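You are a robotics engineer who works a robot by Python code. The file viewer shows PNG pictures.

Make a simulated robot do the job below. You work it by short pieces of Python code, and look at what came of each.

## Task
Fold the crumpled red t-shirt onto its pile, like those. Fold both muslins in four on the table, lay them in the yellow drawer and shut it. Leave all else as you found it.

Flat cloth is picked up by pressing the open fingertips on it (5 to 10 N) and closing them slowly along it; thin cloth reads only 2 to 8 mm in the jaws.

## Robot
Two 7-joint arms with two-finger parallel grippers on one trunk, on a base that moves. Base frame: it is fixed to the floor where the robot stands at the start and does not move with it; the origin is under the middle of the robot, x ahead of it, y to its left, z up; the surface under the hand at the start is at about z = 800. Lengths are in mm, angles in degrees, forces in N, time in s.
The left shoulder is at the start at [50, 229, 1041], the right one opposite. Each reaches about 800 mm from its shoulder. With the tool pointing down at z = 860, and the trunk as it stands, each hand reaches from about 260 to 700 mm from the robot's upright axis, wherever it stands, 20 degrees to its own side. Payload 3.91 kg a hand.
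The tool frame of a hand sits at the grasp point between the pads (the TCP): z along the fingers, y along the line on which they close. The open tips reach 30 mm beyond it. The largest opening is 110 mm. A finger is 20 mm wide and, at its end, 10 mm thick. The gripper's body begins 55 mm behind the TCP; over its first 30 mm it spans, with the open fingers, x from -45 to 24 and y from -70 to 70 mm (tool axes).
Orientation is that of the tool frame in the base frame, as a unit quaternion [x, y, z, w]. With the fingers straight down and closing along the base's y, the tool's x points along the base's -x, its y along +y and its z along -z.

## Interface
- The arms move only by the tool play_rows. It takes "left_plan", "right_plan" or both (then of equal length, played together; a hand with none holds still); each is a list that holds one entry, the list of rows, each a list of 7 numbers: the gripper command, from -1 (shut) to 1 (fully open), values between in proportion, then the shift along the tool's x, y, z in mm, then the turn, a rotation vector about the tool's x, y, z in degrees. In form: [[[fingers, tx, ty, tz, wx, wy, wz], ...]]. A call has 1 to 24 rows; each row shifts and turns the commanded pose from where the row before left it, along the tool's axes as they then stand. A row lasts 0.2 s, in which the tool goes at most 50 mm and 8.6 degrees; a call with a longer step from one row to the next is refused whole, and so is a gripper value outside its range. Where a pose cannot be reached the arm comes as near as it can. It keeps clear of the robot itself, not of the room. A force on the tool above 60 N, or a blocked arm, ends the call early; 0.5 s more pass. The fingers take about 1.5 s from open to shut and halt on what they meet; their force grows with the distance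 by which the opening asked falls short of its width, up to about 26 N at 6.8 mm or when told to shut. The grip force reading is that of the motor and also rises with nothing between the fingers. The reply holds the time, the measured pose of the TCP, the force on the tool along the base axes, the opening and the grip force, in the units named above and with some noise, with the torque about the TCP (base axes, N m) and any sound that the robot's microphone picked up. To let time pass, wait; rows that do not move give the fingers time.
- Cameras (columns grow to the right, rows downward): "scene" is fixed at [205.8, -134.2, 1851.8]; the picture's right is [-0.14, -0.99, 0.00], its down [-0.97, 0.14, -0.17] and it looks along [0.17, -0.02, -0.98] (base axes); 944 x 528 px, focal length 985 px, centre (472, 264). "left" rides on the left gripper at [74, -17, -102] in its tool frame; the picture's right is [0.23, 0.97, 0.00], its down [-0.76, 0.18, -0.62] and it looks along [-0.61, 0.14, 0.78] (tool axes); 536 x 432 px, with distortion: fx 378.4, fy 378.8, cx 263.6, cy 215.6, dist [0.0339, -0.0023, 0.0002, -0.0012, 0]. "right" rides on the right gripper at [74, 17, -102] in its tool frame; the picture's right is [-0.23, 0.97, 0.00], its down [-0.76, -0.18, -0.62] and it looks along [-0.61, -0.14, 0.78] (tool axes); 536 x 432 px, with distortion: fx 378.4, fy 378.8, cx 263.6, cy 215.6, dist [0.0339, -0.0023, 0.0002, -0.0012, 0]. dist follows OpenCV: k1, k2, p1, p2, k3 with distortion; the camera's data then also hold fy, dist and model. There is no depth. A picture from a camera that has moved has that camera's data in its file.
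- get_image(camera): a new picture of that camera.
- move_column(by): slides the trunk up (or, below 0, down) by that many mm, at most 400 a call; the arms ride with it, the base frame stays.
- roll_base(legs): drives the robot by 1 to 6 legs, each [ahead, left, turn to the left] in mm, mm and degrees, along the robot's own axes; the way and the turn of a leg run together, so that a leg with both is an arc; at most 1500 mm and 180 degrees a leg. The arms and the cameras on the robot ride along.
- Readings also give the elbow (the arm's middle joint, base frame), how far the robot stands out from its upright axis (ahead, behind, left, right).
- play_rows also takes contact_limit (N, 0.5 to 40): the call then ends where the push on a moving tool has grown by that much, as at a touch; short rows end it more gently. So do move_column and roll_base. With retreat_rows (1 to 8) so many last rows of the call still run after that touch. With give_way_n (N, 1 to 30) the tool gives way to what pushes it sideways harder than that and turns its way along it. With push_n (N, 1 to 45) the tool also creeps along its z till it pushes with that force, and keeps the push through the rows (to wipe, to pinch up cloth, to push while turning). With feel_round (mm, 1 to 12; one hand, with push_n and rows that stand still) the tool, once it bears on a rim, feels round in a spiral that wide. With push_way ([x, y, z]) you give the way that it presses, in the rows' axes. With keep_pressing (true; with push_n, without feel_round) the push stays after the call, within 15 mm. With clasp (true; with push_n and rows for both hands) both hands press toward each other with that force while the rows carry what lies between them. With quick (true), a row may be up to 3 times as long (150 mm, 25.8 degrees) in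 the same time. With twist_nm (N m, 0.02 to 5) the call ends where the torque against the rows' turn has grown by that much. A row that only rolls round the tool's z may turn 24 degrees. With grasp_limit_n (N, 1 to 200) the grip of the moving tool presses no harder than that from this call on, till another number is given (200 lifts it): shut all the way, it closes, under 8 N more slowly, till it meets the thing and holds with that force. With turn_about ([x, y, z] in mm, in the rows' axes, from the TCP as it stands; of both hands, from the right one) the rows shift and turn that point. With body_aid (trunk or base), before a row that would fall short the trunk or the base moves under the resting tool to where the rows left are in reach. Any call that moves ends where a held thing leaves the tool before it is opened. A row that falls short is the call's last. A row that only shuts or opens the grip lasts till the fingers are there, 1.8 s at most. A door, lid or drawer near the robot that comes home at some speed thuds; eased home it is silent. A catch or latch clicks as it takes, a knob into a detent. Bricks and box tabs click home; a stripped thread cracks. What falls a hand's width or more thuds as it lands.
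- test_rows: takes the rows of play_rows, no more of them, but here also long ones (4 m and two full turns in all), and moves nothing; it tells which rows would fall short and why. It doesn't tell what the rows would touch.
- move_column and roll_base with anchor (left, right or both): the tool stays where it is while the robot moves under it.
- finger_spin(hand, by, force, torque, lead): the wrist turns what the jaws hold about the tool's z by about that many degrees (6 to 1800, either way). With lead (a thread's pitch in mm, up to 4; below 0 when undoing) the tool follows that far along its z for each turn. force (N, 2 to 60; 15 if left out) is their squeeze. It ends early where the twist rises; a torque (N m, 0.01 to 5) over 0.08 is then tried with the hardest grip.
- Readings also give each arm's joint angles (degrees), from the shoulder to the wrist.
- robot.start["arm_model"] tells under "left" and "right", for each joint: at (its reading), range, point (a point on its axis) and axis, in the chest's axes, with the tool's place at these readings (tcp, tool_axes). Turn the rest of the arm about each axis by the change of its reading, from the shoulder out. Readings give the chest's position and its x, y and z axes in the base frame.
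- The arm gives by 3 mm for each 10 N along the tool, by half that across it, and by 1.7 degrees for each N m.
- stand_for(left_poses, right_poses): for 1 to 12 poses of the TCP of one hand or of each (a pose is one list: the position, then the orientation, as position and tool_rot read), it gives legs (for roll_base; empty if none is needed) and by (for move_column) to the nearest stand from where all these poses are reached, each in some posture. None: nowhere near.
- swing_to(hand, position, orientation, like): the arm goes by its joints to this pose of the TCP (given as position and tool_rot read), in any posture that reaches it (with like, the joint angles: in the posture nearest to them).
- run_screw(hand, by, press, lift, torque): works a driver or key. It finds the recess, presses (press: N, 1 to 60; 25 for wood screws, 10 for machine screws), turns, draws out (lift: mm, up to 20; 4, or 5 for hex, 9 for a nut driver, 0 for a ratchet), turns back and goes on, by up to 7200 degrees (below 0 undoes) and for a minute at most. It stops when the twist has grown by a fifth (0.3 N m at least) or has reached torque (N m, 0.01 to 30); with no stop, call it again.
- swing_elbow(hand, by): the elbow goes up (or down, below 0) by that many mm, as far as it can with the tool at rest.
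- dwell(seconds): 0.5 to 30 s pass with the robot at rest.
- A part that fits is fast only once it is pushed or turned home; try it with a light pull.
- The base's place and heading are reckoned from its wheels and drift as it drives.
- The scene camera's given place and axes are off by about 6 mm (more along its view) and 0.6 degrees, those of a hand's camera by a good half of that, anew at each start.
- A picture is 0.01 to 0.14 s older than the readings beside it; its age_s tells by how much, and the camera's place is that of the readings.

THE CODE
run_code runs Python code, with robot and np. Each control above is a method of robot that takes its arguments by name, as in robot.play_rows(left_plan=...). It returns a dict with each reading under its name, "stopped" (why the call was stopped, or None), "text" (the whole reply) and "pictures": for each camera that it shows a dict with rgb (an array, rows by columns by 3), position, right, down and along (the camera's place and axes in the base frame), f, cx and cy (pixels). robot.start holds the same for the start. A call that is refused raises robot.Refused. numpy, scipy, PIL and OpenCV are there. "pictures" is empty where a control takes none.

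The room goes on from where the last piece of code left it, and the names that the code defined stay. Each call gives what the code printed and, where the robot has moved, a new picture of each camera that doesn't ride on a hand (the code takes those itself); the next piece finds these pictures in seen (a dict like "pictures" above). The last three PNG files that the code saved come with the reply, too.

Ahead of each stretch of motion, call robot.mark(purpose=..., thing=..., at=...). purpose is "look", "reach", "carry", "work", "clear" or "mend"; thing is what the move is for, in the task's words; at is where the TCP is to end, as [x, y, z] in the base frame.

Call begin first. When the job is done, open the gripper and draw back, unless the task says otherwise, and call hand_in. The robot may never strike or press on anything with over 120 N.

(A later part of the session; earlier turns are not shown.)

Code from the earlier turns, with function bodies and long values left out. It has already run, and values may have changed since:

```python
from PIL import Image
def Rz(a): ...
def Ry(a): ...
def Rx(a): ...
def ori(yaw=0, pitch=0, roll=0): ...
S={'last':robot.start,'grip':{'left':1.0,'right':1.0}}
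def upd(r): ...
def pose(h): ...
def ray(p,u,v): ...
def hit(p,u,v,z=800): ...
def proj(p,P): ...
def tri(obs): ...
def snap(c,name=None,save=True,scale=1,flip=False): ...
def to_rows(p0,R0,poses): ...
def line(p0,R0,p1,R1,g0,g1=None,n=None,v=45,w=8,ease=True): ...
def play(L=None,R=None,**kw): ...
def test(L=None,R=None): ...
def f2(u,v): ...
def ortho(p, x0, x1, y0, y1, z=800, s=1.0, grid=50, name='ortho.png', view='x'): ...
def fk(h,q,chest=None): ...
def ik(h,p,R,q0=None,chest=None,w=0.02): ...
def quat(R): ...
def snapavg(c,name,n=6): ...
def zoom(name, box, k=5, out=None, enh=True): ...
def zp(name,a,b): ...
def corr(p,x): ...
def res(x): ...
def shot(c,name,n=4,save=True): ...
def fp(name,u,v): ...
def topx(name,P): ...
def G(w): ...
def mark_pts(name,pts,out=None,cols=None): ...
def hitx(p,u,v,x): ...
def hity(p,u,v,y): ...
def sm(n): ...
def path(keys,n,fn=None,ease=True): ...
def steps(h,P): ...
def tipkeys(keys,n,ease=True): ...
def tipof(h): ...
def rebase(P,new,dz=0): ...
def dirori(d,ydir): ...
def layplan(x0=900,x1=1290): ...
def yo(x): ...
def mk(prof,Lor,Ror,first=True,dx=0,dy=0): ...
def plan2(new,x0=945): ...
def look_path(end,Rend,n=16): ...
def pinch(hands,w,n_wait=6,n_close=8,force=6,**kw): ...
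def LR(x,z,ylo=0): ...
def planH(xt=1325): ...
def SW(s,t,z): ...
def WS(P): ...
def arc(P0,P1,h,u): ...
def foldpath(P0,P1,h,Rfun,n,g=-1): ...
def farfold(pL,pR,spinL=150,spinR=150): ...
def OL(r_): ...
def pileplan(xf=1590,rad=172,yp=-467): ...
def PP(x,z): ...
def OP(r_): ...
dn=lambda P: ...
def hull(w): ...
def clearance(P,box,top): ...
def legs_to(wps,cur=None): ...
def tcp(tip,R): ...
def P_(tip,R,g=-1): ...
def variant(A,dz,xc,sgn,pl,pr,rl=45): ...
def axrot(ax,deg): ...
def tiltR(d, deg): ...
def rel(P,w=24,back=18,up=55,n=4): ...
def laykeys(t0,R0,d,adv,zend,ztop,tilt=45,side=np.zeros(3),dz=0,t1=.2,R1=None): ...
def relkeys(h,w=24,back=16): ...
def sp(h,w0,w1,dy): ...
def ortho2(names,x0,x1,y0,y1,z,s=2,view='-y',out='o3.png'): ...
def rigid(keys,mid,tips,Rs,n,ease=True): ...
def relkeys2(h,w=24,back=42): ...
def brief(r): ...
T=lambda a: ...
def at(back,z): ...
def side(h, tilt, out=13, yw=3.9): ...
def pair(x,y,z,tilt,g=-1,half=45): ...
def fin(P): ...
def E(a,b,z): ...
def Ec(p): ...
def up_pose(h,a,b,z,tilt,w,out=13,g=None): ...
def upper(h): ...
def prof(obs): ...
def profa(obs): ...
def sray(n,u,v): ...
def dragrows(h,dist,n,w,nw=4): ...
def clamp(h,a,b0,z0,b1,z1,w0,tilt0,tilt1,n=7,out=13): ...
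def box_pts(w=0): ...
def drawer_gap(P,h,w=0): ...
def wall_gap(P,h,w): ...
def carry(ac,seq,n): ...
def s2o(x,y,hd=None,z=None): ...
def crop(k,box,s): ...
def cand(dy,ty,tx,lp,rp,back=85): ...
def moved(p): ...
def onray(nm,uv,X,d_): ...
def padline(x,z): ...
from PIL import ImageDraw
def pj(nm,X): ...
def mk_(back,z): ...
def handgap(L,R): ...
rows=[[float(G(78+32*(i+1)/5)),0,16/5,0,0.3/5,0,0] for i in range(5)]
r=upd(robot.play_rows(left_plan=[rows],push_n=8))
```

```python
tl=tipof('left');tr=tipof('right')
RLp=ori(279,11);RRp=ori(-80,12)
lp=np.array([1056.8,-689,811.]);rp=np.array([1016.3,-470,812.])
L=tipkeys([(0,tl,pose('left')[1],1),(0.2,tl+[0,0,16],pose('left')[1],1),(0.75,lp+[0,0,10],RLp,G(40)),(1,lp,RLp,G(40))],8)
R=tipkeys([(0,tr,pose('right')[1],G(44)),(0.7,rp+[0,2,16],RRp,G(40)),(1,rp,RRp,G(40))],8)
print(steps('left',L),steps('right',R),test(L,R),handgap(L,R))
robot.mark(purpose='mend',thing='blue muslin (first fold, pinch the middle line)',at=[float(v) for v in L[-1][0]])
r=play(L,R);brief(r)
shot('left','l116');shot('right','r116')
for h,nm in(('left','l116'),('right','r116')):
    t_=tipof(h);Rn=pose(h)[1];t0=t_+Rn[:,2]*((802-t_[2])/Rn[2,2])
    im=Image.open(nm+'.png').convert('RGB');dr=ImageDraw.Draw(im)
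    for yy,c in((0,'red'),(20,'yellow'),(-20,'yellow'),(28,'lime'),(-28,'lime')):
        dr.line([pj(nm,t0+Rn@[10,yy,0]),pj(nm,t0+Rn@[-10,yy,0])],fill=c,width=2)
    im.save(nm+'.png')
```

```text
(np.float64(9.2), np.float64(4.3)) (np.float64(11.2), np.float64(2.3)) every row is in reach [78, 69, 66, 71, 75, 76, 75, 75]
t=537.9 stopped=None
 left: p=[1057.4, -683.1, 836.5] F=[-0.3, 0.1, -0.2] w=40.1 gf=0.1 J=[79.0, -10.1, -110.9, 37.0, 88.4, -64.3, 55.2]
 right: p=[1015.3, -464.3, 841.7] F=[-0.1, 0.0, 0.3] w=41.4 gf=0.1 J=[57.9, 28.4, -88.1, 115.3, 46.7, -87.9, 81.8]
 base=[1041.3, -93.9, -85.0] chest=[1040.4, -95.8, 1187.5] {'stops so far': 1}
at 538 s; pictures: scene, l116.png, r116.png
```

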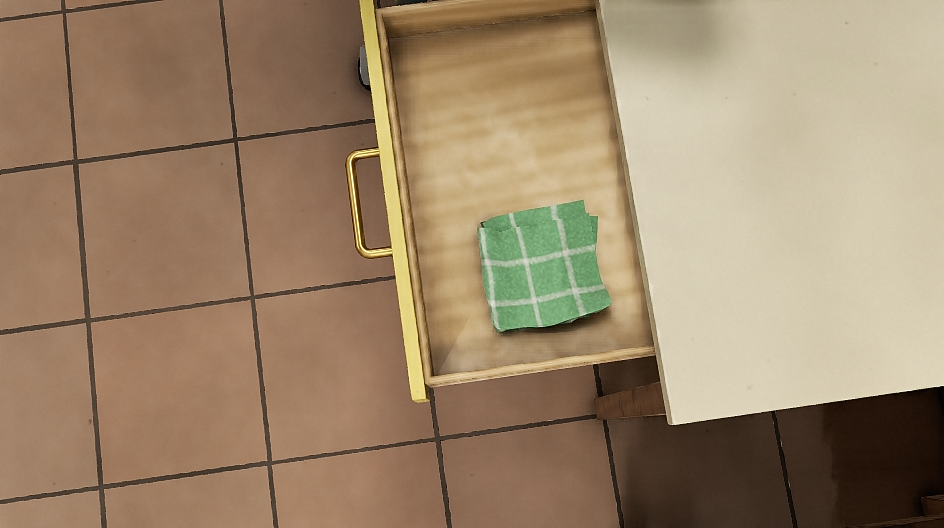

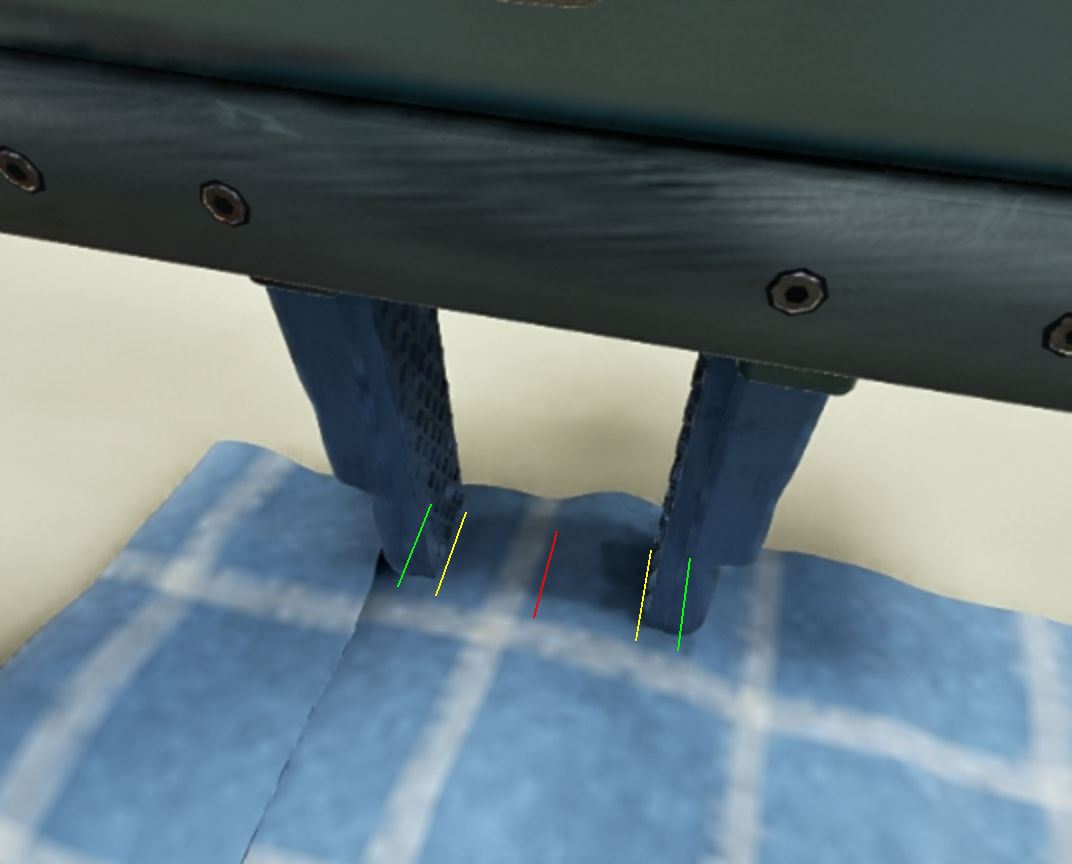

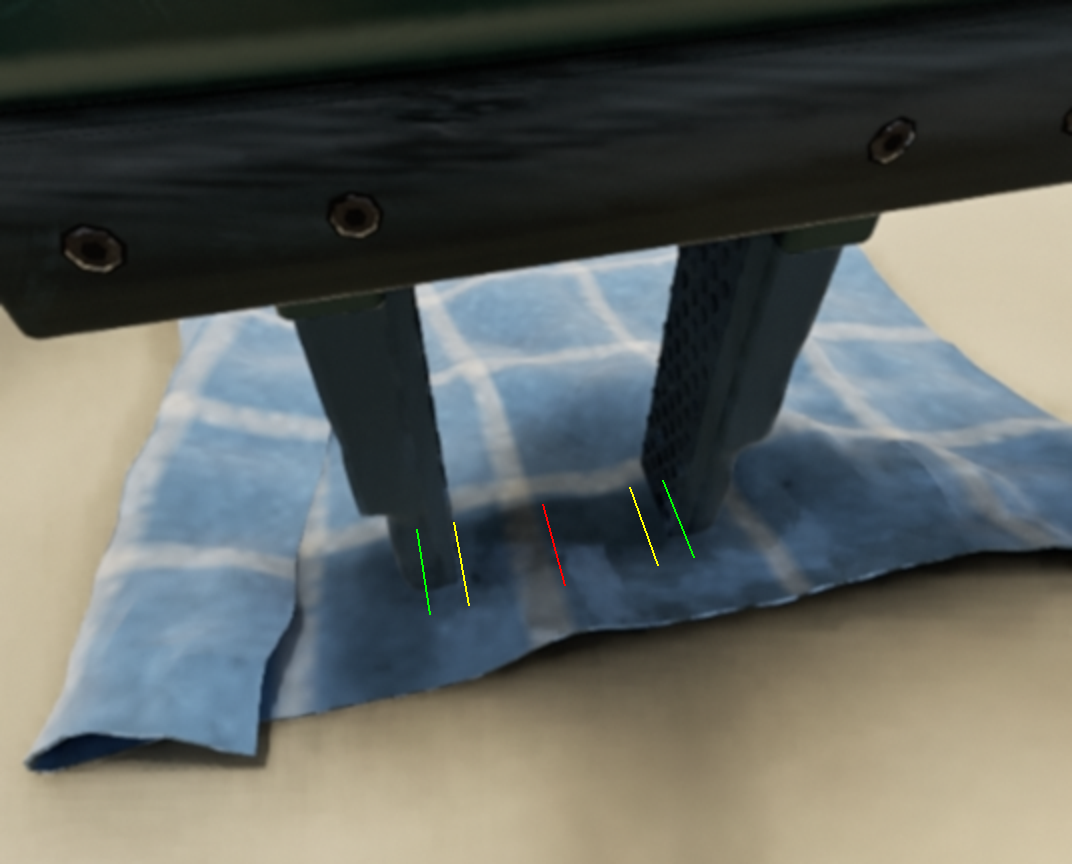

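```python
def prow(w,dy=0,nw=5,nc=9):
    return [[G(w),0,dy,0,0,0,0]]+[[G(w),0,0,0,0,0,0]]*(nw-1)+[[float(G(w*(1-(i+1)/nc))),0,0,0,0,0,0] for i in range(nc)]+[[-1,0,0,0,0,0,0]]*3
r=upd(robot.play_rows(left_plan=[prow(40,-1.2)],right_plan=[prow(41,-1.2)],push_n=7));S['grip']['left']=S['grip']['right']=-1
brief(r);print(tipof('left'),tipof('right'))
shot('left','l117');shot('right','r117')
```

```text
t=541.8 stopped=stopped in row 13 (right hand): the held thing left the tool; the commanded pose is now the measured one
 left: p=[1055.3, -687.0, 832.4] F=[-0.2, 0.5, 1.8] w=4.0 gf=0.1 J=[77.8, -11.1, -110.0, 34.0, 88.3, -63.7, 53.7]
 right: p=[1015.7, -466.1, 832.8] F=[0.0, -0.1, 0.5] w=3.8 gf=0.3 J=[57.0, 28.3, -88.3, 114.1, 45.9, -86.6, 80.9]
 base=[1041.3, -93.9, -85.0] chest=[1040.3, -95.6, 1187.3] {'left_mean force': [-1.09, 0.22, 6.14], 'right_mean force': [-0.16, 0.01, 5.52], 'stops so far': 1, 'stopped in row 13 (right hand)': 'the held thing left the tool; the commanded pose is now the measured one'}
[1056.292 -692.638  802.951] [1017.01  -472.336  803.484]
at 542 s; pictures: scene, l117.png, r117.png
```

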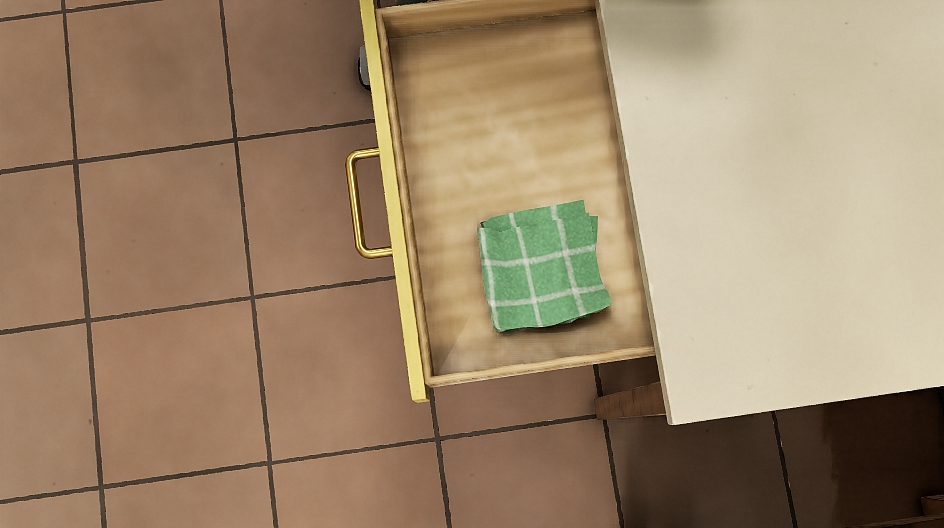

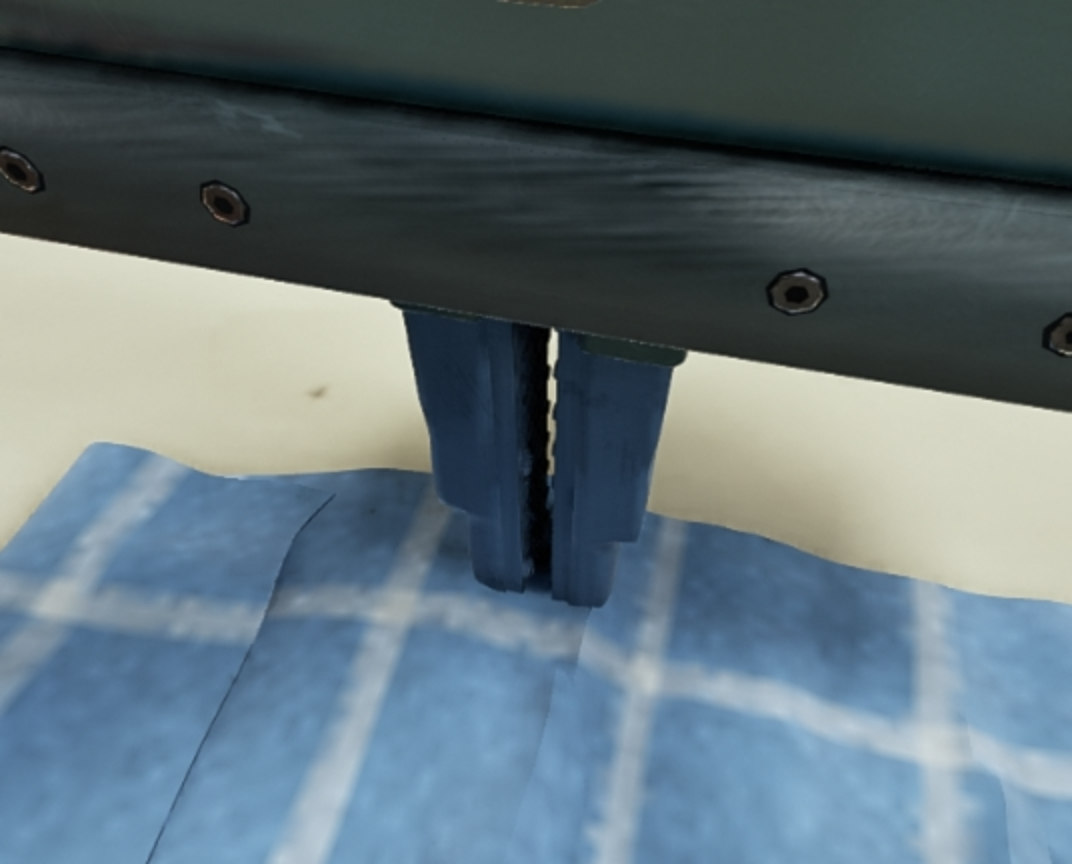

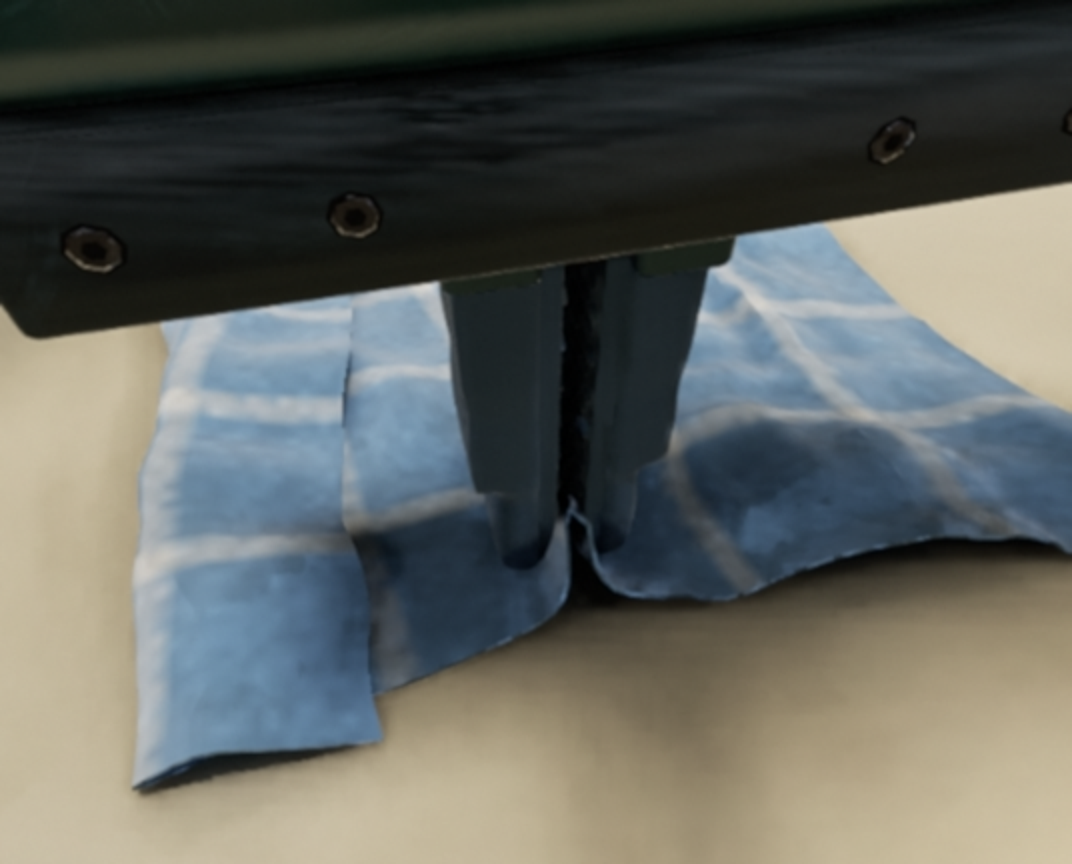

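```python
print(pose('left')[1][:,1],S['last']['left_moment'],pose('right')[1][:,1],S['last']['right_moment'])
for nm,uv in dict(s3hem=(436,485),s3x=(393,608),s3b=(305,850),edge1=(330,495),edge2=(272,600),edge3=(200,765),s4hem=(672,520),s4x=(643,678)).items():
    print(nm,np.round(hit(*fp('l117',*uv),z=802),1))
```

```text
[0.988 0.156 0.003] [-0.03, 0.0, 0.0] [0.985 0.175 0.007] [0.0, 0.0, -0.02]
s3hem [1086.6 -702.4  802. ]
s3x [1078.5 -670.6  802. ]
s3b [1068.4 -630.   802. ]
edge1 [1105.5 -690.4  802. ]
edge2 [1099.6 -663.3  802. ]
edge3 [1090.3 -633.9  802. ]
s4hem [1036.6 -713.8  802. ]
s4x [1031.8 -675.4  802. ]
at 542 s; pictures: none, as the robot has not moved
```

```python
tl=tipof('left');pr_=pose('right')
RLp=ori(284,11)@Rx(0.65)
print(RLp[:,1])
lp=np.array([1074.5,-686.5,809.])
L=[P_(tl+[0,0,9],pose('left')[1],G(4))]+tipkeys([(0,tl+[0,0,9],pose('left')[1],G(30)),(0.6,lp+[0,0,8],RLp,G(38)),(1,lp,RLp,G(38))],5)
R=[(pr_[0],pr_[1],-1)]*len(L)
robot.mark(purpose='mend',thing='blue muslin (first fold, pinch the far end again)',at=[float(v) for v in L[-1][0]])
r=play(L,R);brief(r)
m0_=np.array(r['left_moment']);print(m0_,pose('left')[1][:,1])
r=upd(robot.play_rows(left_plan=[[[G(38),0,0,0,0,0,0]]*6],push_n=8));brief(r)
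print(r['left_moment'],pose('left')[1].T@(np.array(r['left_moment'])-m0_),pose('left')[1].T@np.array(r['left_wrist_force']),pose('left')[1][:,1],tipof('left'))
shot('left','l118')
```

```text
[ 0.971  0.24  -0.011]
t=543.3 stopped=None
 left: p=[1073.3, -680.2, 838.4] F=[-0.2, 0.4, 0.1] w=38.4 gf=0.1 J=[79.8, -5.6, -109.8, 43.2, 86.7, -64.0, 62.4]
 right: p=[1015.6, -466.9, 832.4] F=[0.6, 0.4, 2.4] w=2.1 gf=25.9 J=[57.0, 28.3, -88.3, 113.9, 45.9, -86.5, 80.7]
 base=[1041.3, -93.9, -85.0] chest=[1040.4, -95.7, 1187.5] {'stops so far': 1}
[-0.07 -0.02  0.  ] [ 0.971  0.241 -0.006]
t=544.9 stopped=None
 left: p=[1072.7, -682.1, 832.3] F=[-1.2, 0.0, 7.8] w=37.6 gf=0.0 J=[78.7, -6.6, -109.7, 40.8, 86.3, -63.6, 61.4]
 right: p=[1015.5, -466.7, 832.4] F=[0.6, -0.5, 2.2] w=2.1 gf=25.8 J=[57.0, 28.3, -88.3, 113.9, 45.8, -86.4, 80.7]
 base=[1041.2, -93.9, -85.0] chest=[1040.0, -95.1, 1187.5] {'left_mean force': [-0.21, 0.38, 5.02], 'right_mean force': [0.55, -0.06, 2.11], 'stops so far': 1}
[0.01, -0.06, 0.0] [-0.057  0.068  0.011] [-1.226 -1.206 -7.702] [ 0.971  0.241 -0.005] [1073.948 -687.776  802.868]
at 545 s; pictures: scene, l118.png
```

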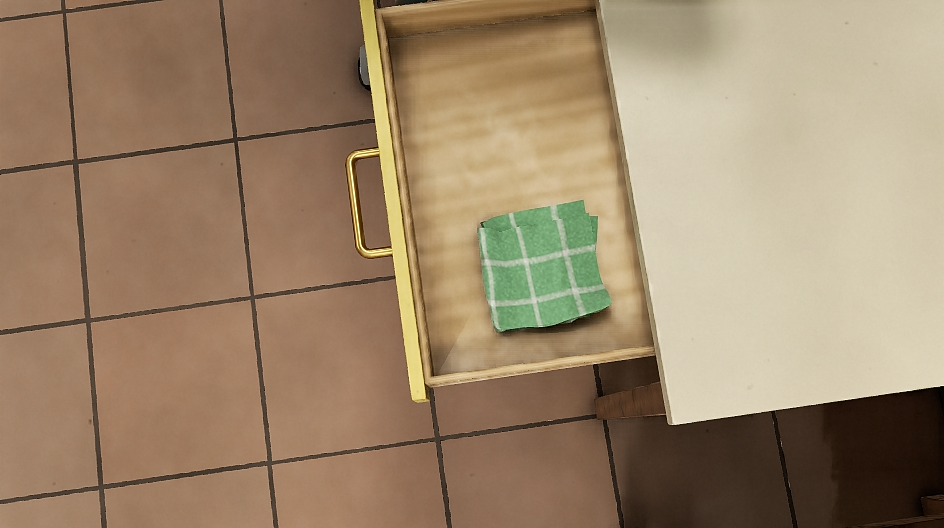

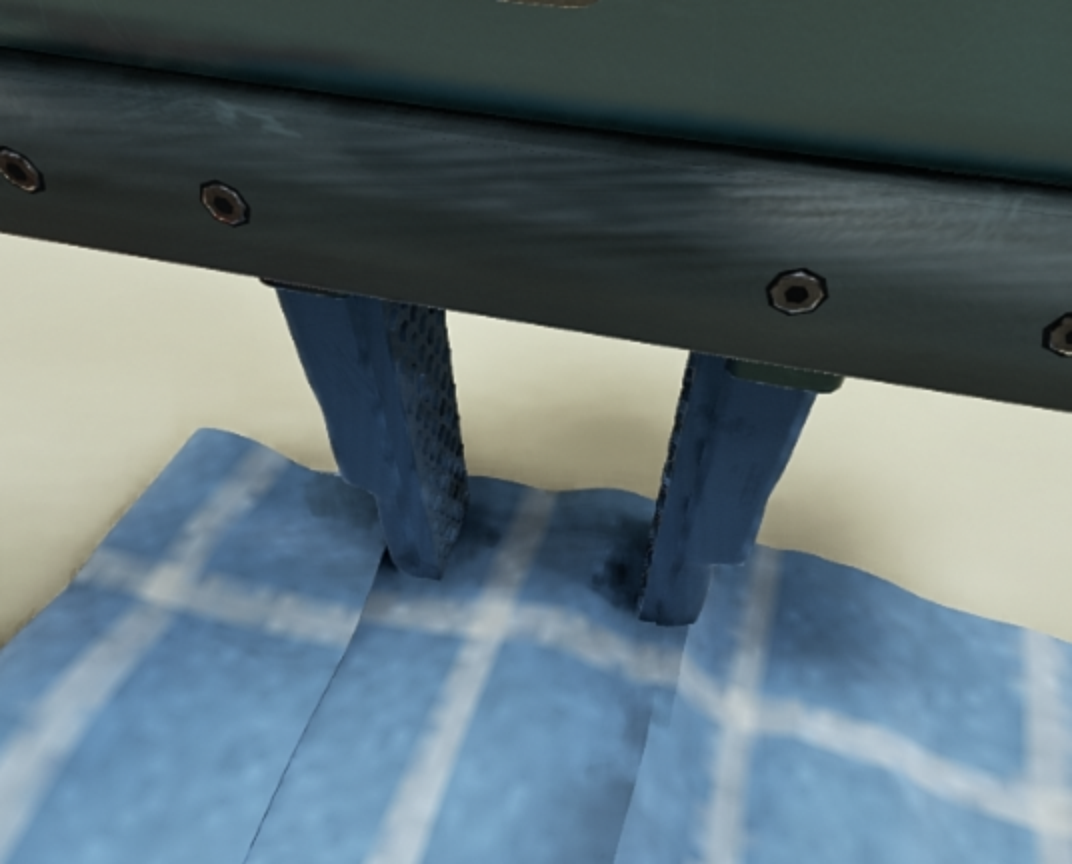

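```python
rows=[[float(G(38*(1-(i+1)/9))),0,0,0,-0.12 if i==0 else 0,0,0] for i in range(9)]+[[-1,0,0,0,0,0,0]]*3
r=upd(robot.play_rows(left_plan=[rows],push_n=8));S['grip']['left']=-1;brief(r)
shot('left','l119')
```

```text
t=548.4 stopped=stopped in row 8 (left hand): the held thing left the tool; the commanded pose is now the measured one
 left: p=[1074.0, -681.8, 832.4] F=[-0.2, 0.4, 0.1] w=4.8 gf=0.1 J=[78.8, -6.0, -109.5, 42.0, 85.8, -63.5, 62.1]
 right: p=[1015.6, -466.8, 832.4] F=[0.3, 0.4, 2.2] w=2.1 gf=25.9 J=[57.1, 28.3, -88.3, 113.9, 45.9, -86.5, 80.7]
 base=[1041.2, -93.9, -85.0] chest=[1040.1, -95.6, 1187.3] {'left_mean force': [0.12, 0.5, 7.9], 'right_mean force': [0.41, -0.32, 1.97], 'stops so far': 1, 'stopped in row 8 (left hand)': 'the held thing left the tool; the commanded pose is now the measured one'}
at 548 s; pictures: scene, l119.png
```

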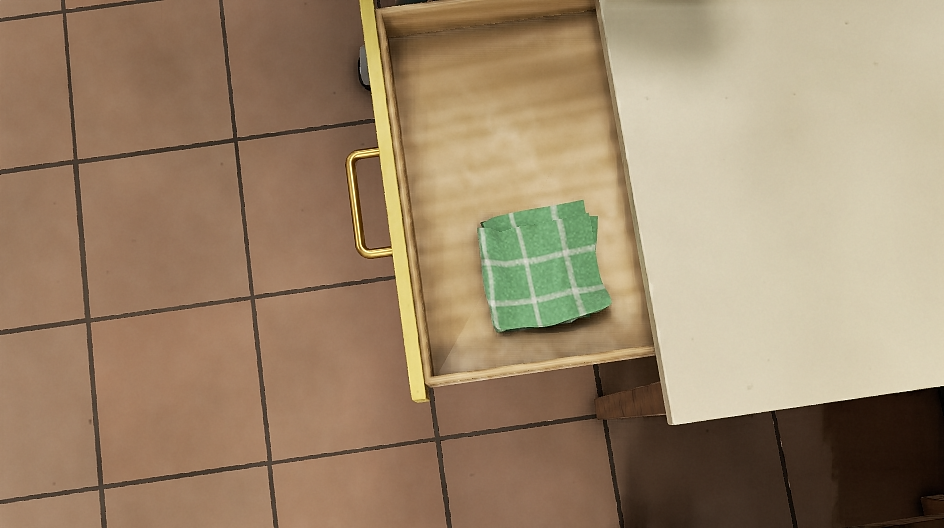

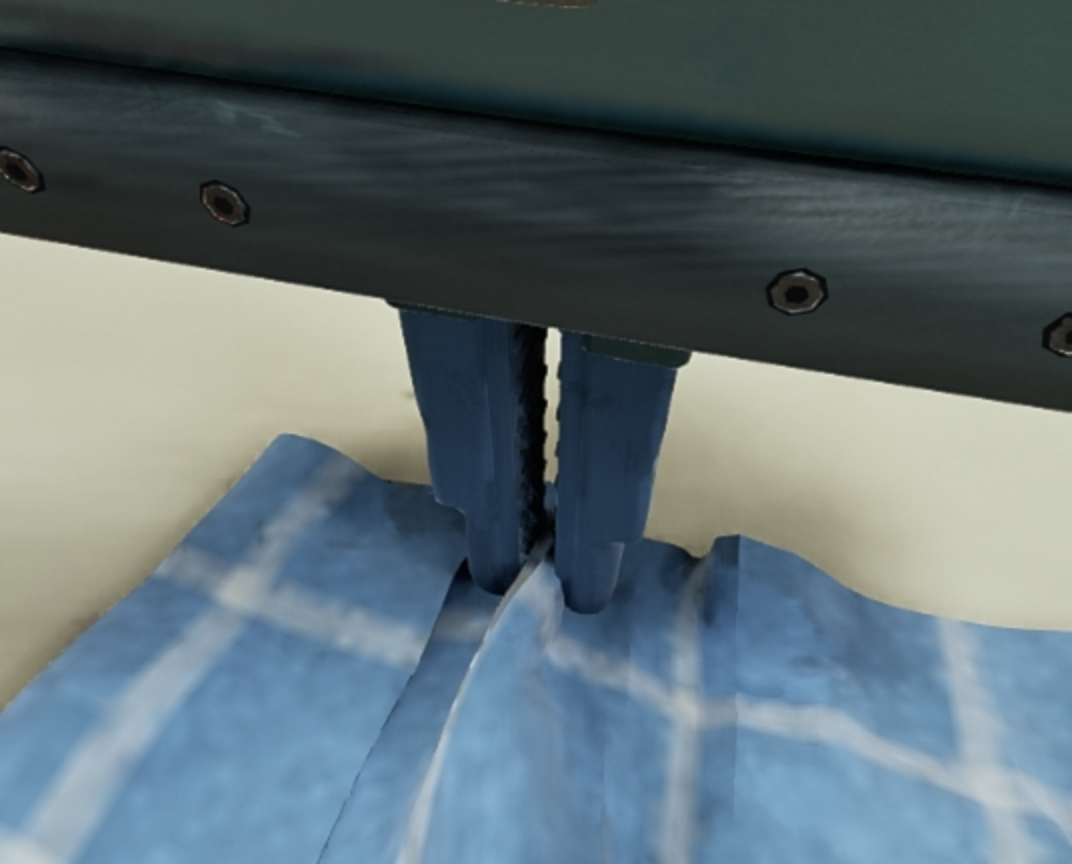

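```python
pl_=pose('left');pr_=pose('right')
r=play([(pl_[0],pl_[1],-1)]*2,None);brief(r)
tl=tipof('left');tr=tipof('right');RL0=pose('left')[1];RR0=pose('right')[1]
mid=(tl+tr)/2;v0=(tl-tr);v0[2]=0;d0=np.linalg.norm(v0);v0/=d0;a0=np.degrees(np.arctan2(v0[1],v0[0]));print(d0,a0)
# lift, easing 6 mm apart, already turning toward the laying line
m1=mid+[-20,-22,152]
KL=[(0,tl,RL0,-1),(0.45,tl+v0*3+[0,0,70],RL0,-1),(1,m1+Rz(12)@v0*(d0/2+3),Rz(12)@RL0,-1)]
KR=[(0,tr,RR0,-1),(0.45,tr-v0*3+[0,0,70],RR0,-1),(1,m1-Rz(12)@v0*(d0/2+3),Rz(12)@RR0,-1)]
L=tipkeys(KL,10);R=tipkeys(KR,10);print(test(L,R))
robot.mark(purpose='mend',thing='blue muslin (first fold)',at=[float(v) for v in L[-1][0]])
r=play(L,R);brief(r)
shot('left','l120');shot('right','r120')
```

```text
t=549.1 stopped=None
 left: p=[1073.8, -682.5, 832.4] F=[0.2, 0.3, 1.8] w=2.1 gf=26.0 J=[78.7, -6.2, -109.4, 41.4, 85.8, -63.5, 61.8]
 right: p=[1015.6, -466.8, 832.4] F=[0.2, 0.3, 2.3] w=2.1 gf=26.0 J=[57.0, 28.3, -88.3, 113.9, 45.9, -86.5, 80.7]
 base=[1041.3, -93.9, -85.0] chest=[1040.1, -95.5, 1187.5] {'left_mean force': [0.07, 0.39, 1.3], 'right_mean force': [0.26, 0.37, 2.2], 'stops so far': 1}
222.8446291514919 -74.8972803846107
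every row is in reach
t=551.5 stopped=None
 left: p=[1075.9, -698.3, 983.9] F=[-0.2, 0.2, -0.3] w=2.1 gf=25.4 J=[93.4, -4.6, -102.6, 45.4, 90.9, -79.1, 71.8]
 right: p=[970.8, -495.3, 984.6] F=[0.3, -0.2, 0.0] w=2.1 gf=25.8 J=[72.0, 38.2, -74.0, 123.4, 69.6, -95.8, 63.4]
 base=[1041.3, -93.9, -85.0] chest=[1040.3, -95.8, 1187.3] {'stops so far': 1}
at 552 s; pictures: scene, l120.png, r120.png
```

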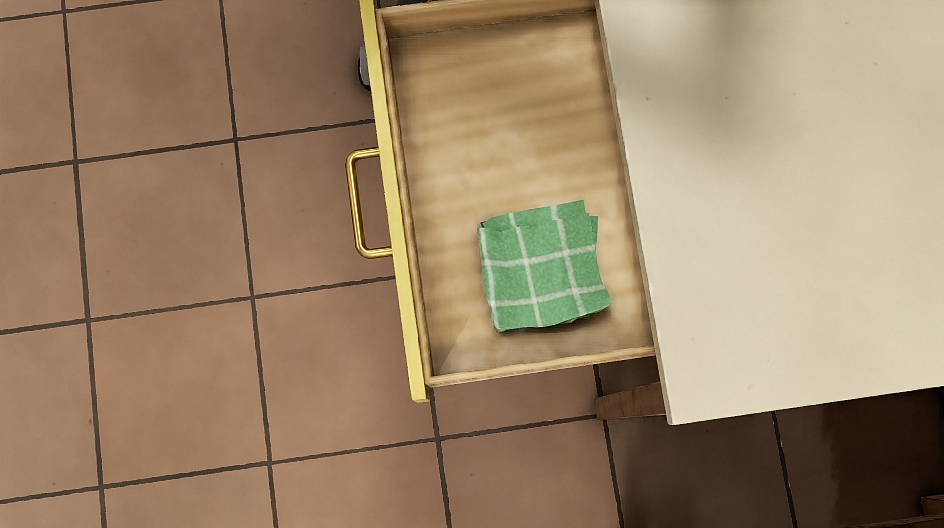

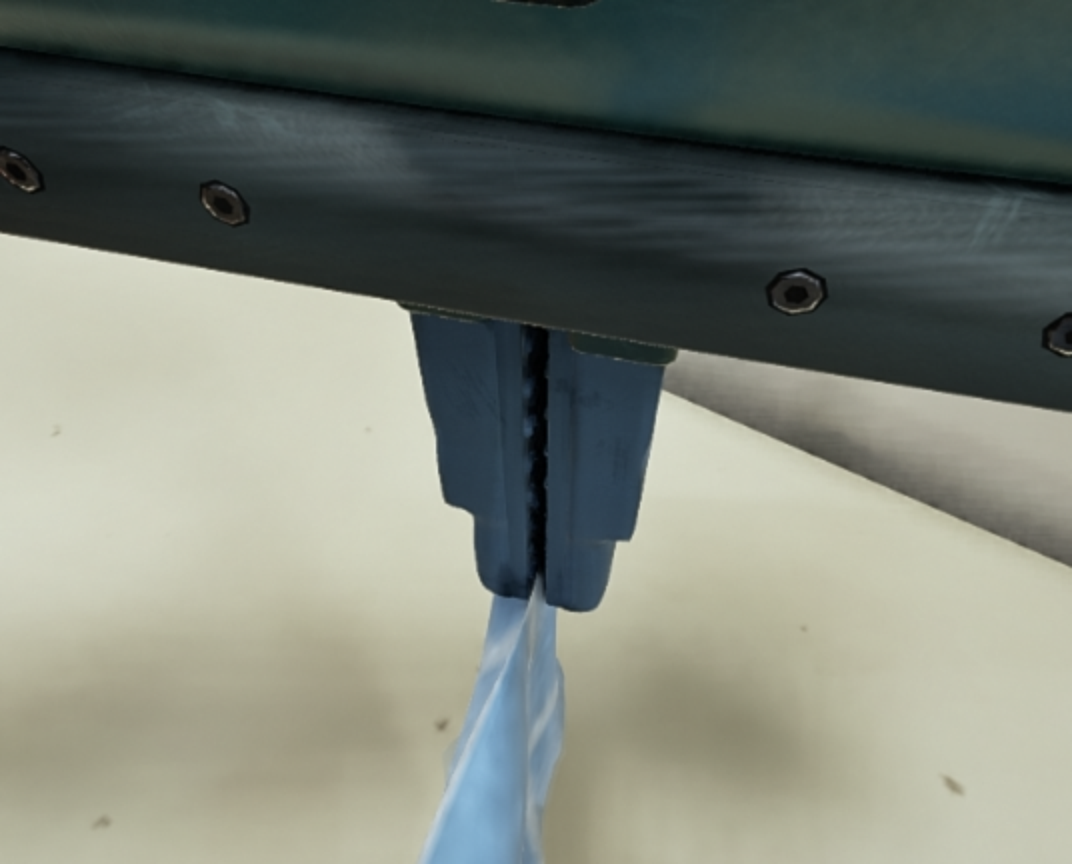

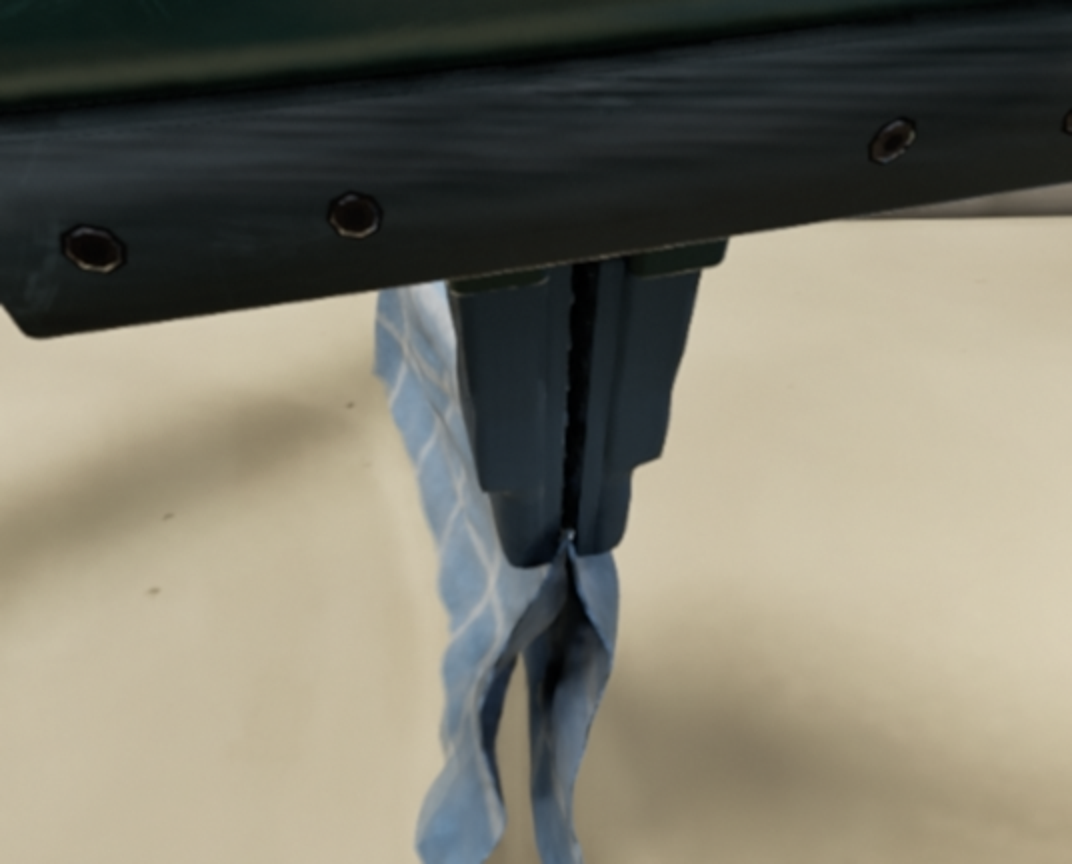

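```python
Image.open('r120.png').crop((330,260,680,864)).resize((700,1208),Image.BICUBIC).save('z.png')
tl=tipof('left');tr=tipof('right');vv=(tl-tr);vv[2]=0;vv/=np.linalg.norm(vv);uu=np.array([-vv[1],vv[0],0]);print(vv,uu)
for uv in [(375,372),(392,405),(420,465),(440,550),(446,650),(440,765),(416,830),(445,863)]:
    X=[hit(*fp('r120',*uv),z=z_) for z_ in (825,835,870)]
    print(uv,[np.round([(x-tr)@vv,(x-tr)@uu]) for x in X])
```

```text
[ 0.46  -0.888  0.   ] [0.888 0.46  0.   ]
(375, 372) [array([262.,  24.]), array([247.,  25.]), array([194.,  25.])]
(392, 405) [array([228.,  20.]), array([214.,  21.]), array([166.,  22.])]
(420, 465) [array([176.,  15.]), array([164.,  16.]), array([124.,  18.])]
(440, 550) [array([119.,  18.]), array([110.,  18.]), array([78., 20.])]
(446, 650) [array([70., 26.]), array([63., 26.]), array([38., 26.])]
(440, 765) [array([28., 37.]), array([23., 37.]), array([ 4., 36.])]
(416, 830) [array([11., 48.]), array([ 6., 47.]), array([-10.,  45.])]
(445, 863) [array([-2., 42.]), array([-6., 41.]), array([-20.,  39.])]
at 552 s; pictures: z.png
```

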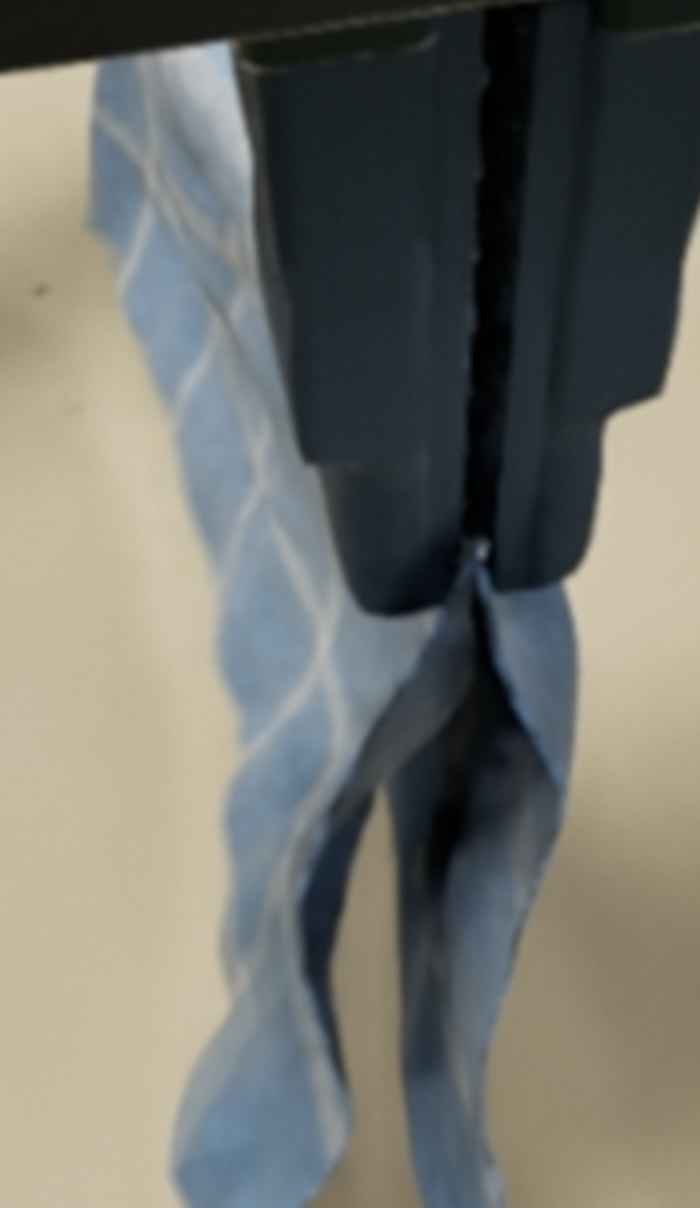

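```python
RL0=pose('left')[1];RR0=pose('right')[1];mid=(tl+tr)/2
a0=np.degrees(np.arctan2(vv[1],vv[0]));Wd=Rz(-40-a0)
u=np.array([np.cos(np.radians(50)),np.sin(np.radians(50)),0]);mend_=np.array([1120,-508,0.])
def mk2(s,z): return mend_+u*(s-200)+[0,0,z]
keysA=[(0,mid,np.eye(3)),(1,mk2(0,956),Wd)]
keysB=[(0,mk2(0,956),Wd),(0.13,mk2(22,930),tiltR(-u,6)@Wd),(0.42,mk2(90,912),tiltR(-u,20)@Wd),(0.68,mk2(140,869),tiltR(-u,32)@Wd),(0.93,mk2(190,824),tiltR(-u,43)@Wd),(1,mk2(202,817),tiltR(-u,45)@Wd)]
LA,RA=rigid(keysA,mid,(tl,tr),(RL0,RR0),6)
LB,RB=rigid(keysB,mid,(tl,tr),(RL0,RR0),17)
print(steps('left',LA+LB),steps('right',RA+RB));print(test(LA+LB,RA+RB))
print([c[1] for c in clearance(LB[-2:]+RB[-2:],(0,1,0,1),0)],handgap(LB,RB))
```

```text
(np.float64(20.0), np.float64(5.1)) (np.float64(25.8), np.float64(5.1))
left hand would fall short: row 5, 6 (row 5: joint 2 at its end (1 is at the shoulder); short by 5.0 mm and 2.0 degrees; another posture of the arm reaches the last pose; with body_aid the robot looks for a place from which the rows are in reach)
[9, 7, 9, 7] [79, 79, 79, 79, 79, 79, 79, 79, 79, 79, 79, 79, 79, 79, 79, 79, 79]
at 553 s; pictures: scene
```

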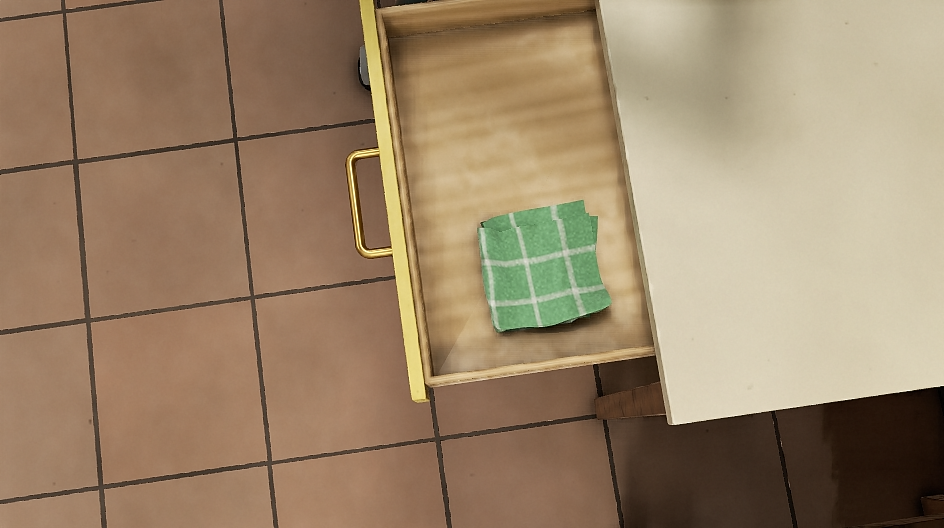

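```python
mend_=np.array([1132,-508,0.])
keysA=[(0,mid,np.eye(3)),(1,mk2(0,952),tiltR(-u,7)@Wd)]
keysB=[(0,mk2(0,952),tiltR(-u,7)@Wd),(0.13,mk2(22,930),tiltR(-u,11)@Wd),(0.42,mk2(90,912),tiltR(-u,21)@Wd),(0.68,mk2(140,869),tiltR(-u,32)@Wd),(0.93,mk2(190,824),tiltR(-u,43)@Wd),(1,mk2(202,817),tiltR(-u,45)@Wd)]
LA,RA=rigid(keysA,mid,(tl,tr),(RL0,RR0),7)
LB,RB=rigid(keysB,mid,(tl,tr),(RL0,RR0),17)
tt=test(LA+LB,RA+RB);print(tt)
if 'every row' in tt:
    robot.mark(purpose='mend',thing='blue muslin (first fold, lay down)',at=[float(v) for v in LB[-1][0]])
    r=play(LA+LB[:10],RA+RB[:10]);brief(r)
    shot('left','l121');shot('right','r121')
```

```text
every row is in reach
t=556.6 stopped=None
 left: p=[1175.2, -625.1, 909.8] F=[-0.1, 0.4, -0.6] w=2.1 gf=26.1 J=[90.7, 31.9, -112.0, 99.0, 58.4, -49.3, 129.7]
 right: p=[1000.9, -477.7, 910.4] F=[0.1, 0.0, 0.1] w=2.1 gf=26.1 J=[68.4, 23.5, -94.1, 123.3, 39.0, -106.1, 53.4]
 base=[1041.3, -93.9, -85.0] chest=[1040.1, -95.9, 1187.1] {'stops so far': 1}
at 557 s; pictures: scene, l121.png, r121.png
```

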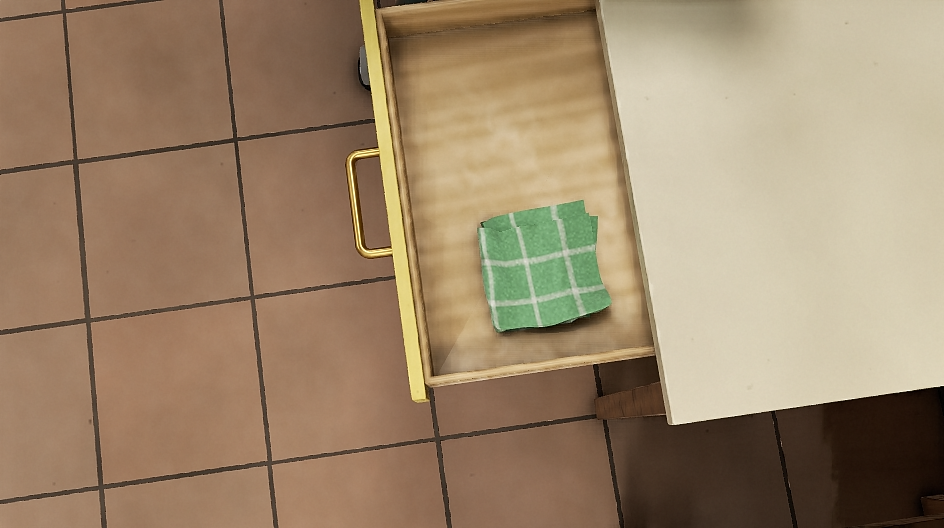

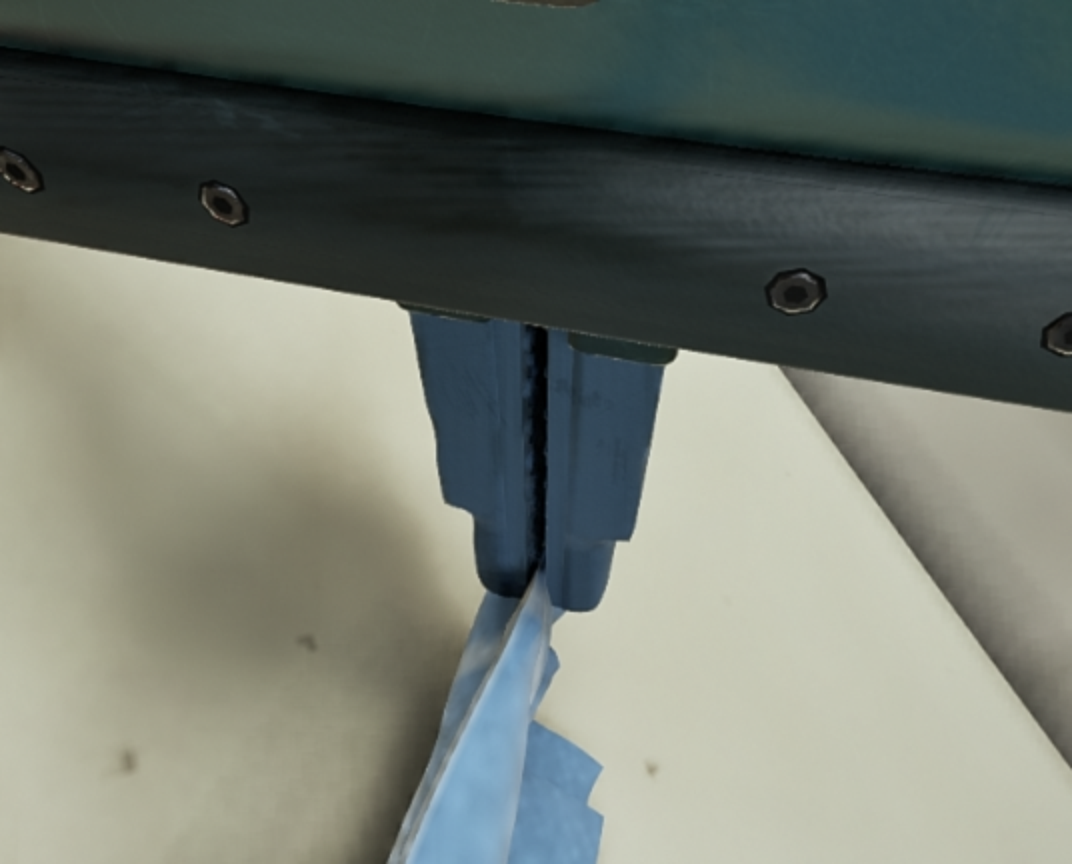

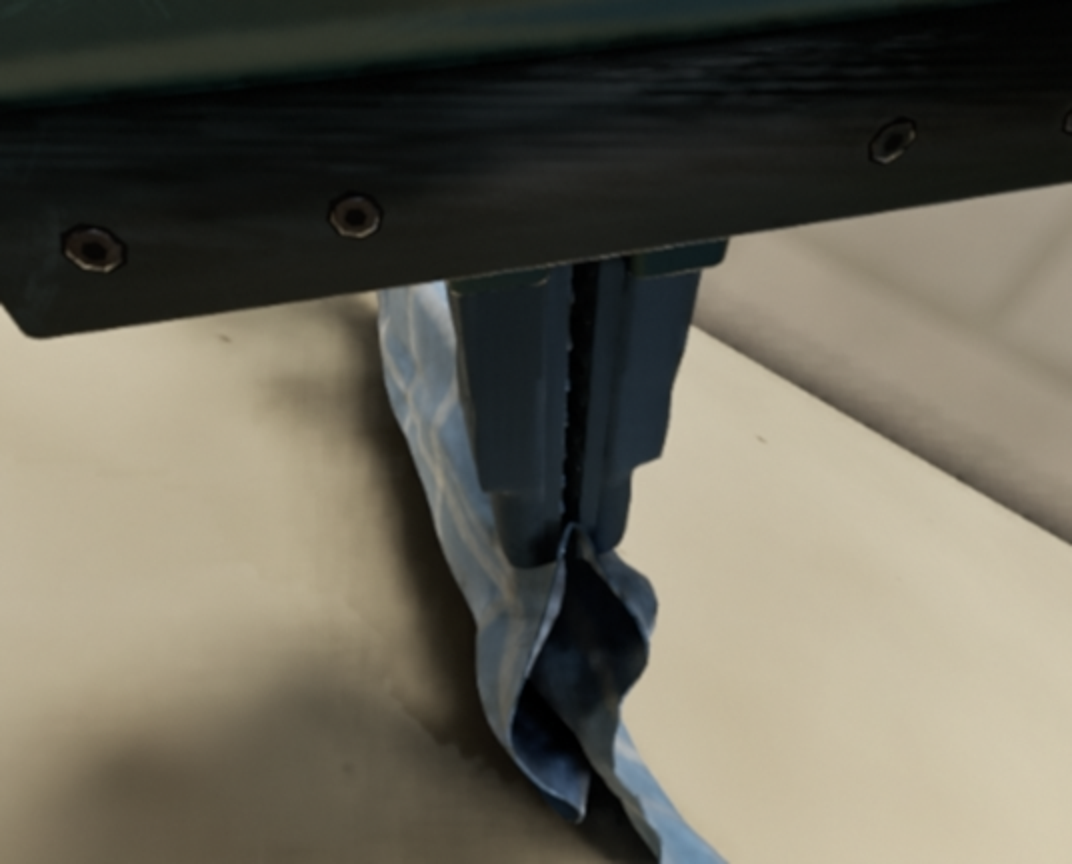

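```python
Image.open('r121.png').crop((420,500,780,864)).resize((1080,1092),Image.BICUBIC).point(lambda v:int(255*(v/255)**0.5)).save('z.png')
tr=tipof('right');v=np.array([u[1],-u[0],0])
for uv in [(580,820),(510,740),(660,860),(720,863),(540,790)]:
    X=[hit(*fp('r121',*uv),z=z_) for z_ in (802,815)]
    print(uv,[np.round([(x-tr)@v,(x-tr)@u]) for x in X])
tl=tipof('left')
for uv in [(602,768),(588,803),(603,815),(535,720),(558,655),(566,612)]:
    X=[hit(*fp('l121',*uv),z=z_) for z_ in (802,)]
    print(uv,[np.round([(x-tl)@v,(x-tl)@u]) for x in X])
print(tr)
```

```text
(580, 820) [array([-19., -40.]), array([-26., -31.])]
(510, 740) [array([  4., -27.]), array([ -4., -19.])]
(660, 860) [array([-32., -60.]), array([-37., -49.])]
(720, 863) [array([-35., -79.]), array([-40., -66.])]
(540, 790) [array([-11., -31.]), array([-18., -23.])]
(602, 768) [array([ 13., -67.])]
(588, 803) [array([  2., -65.])]
(603, 815) [array([  0., -70.])]
(535, 720) [array([ 16., -43.])]
(558, 655) [array([ 40., -46.])]
(566, 612) [array([ 57., -45.])]
[ 996.537 -492.677  884.775]
at 557 s; pictures: z.png
```

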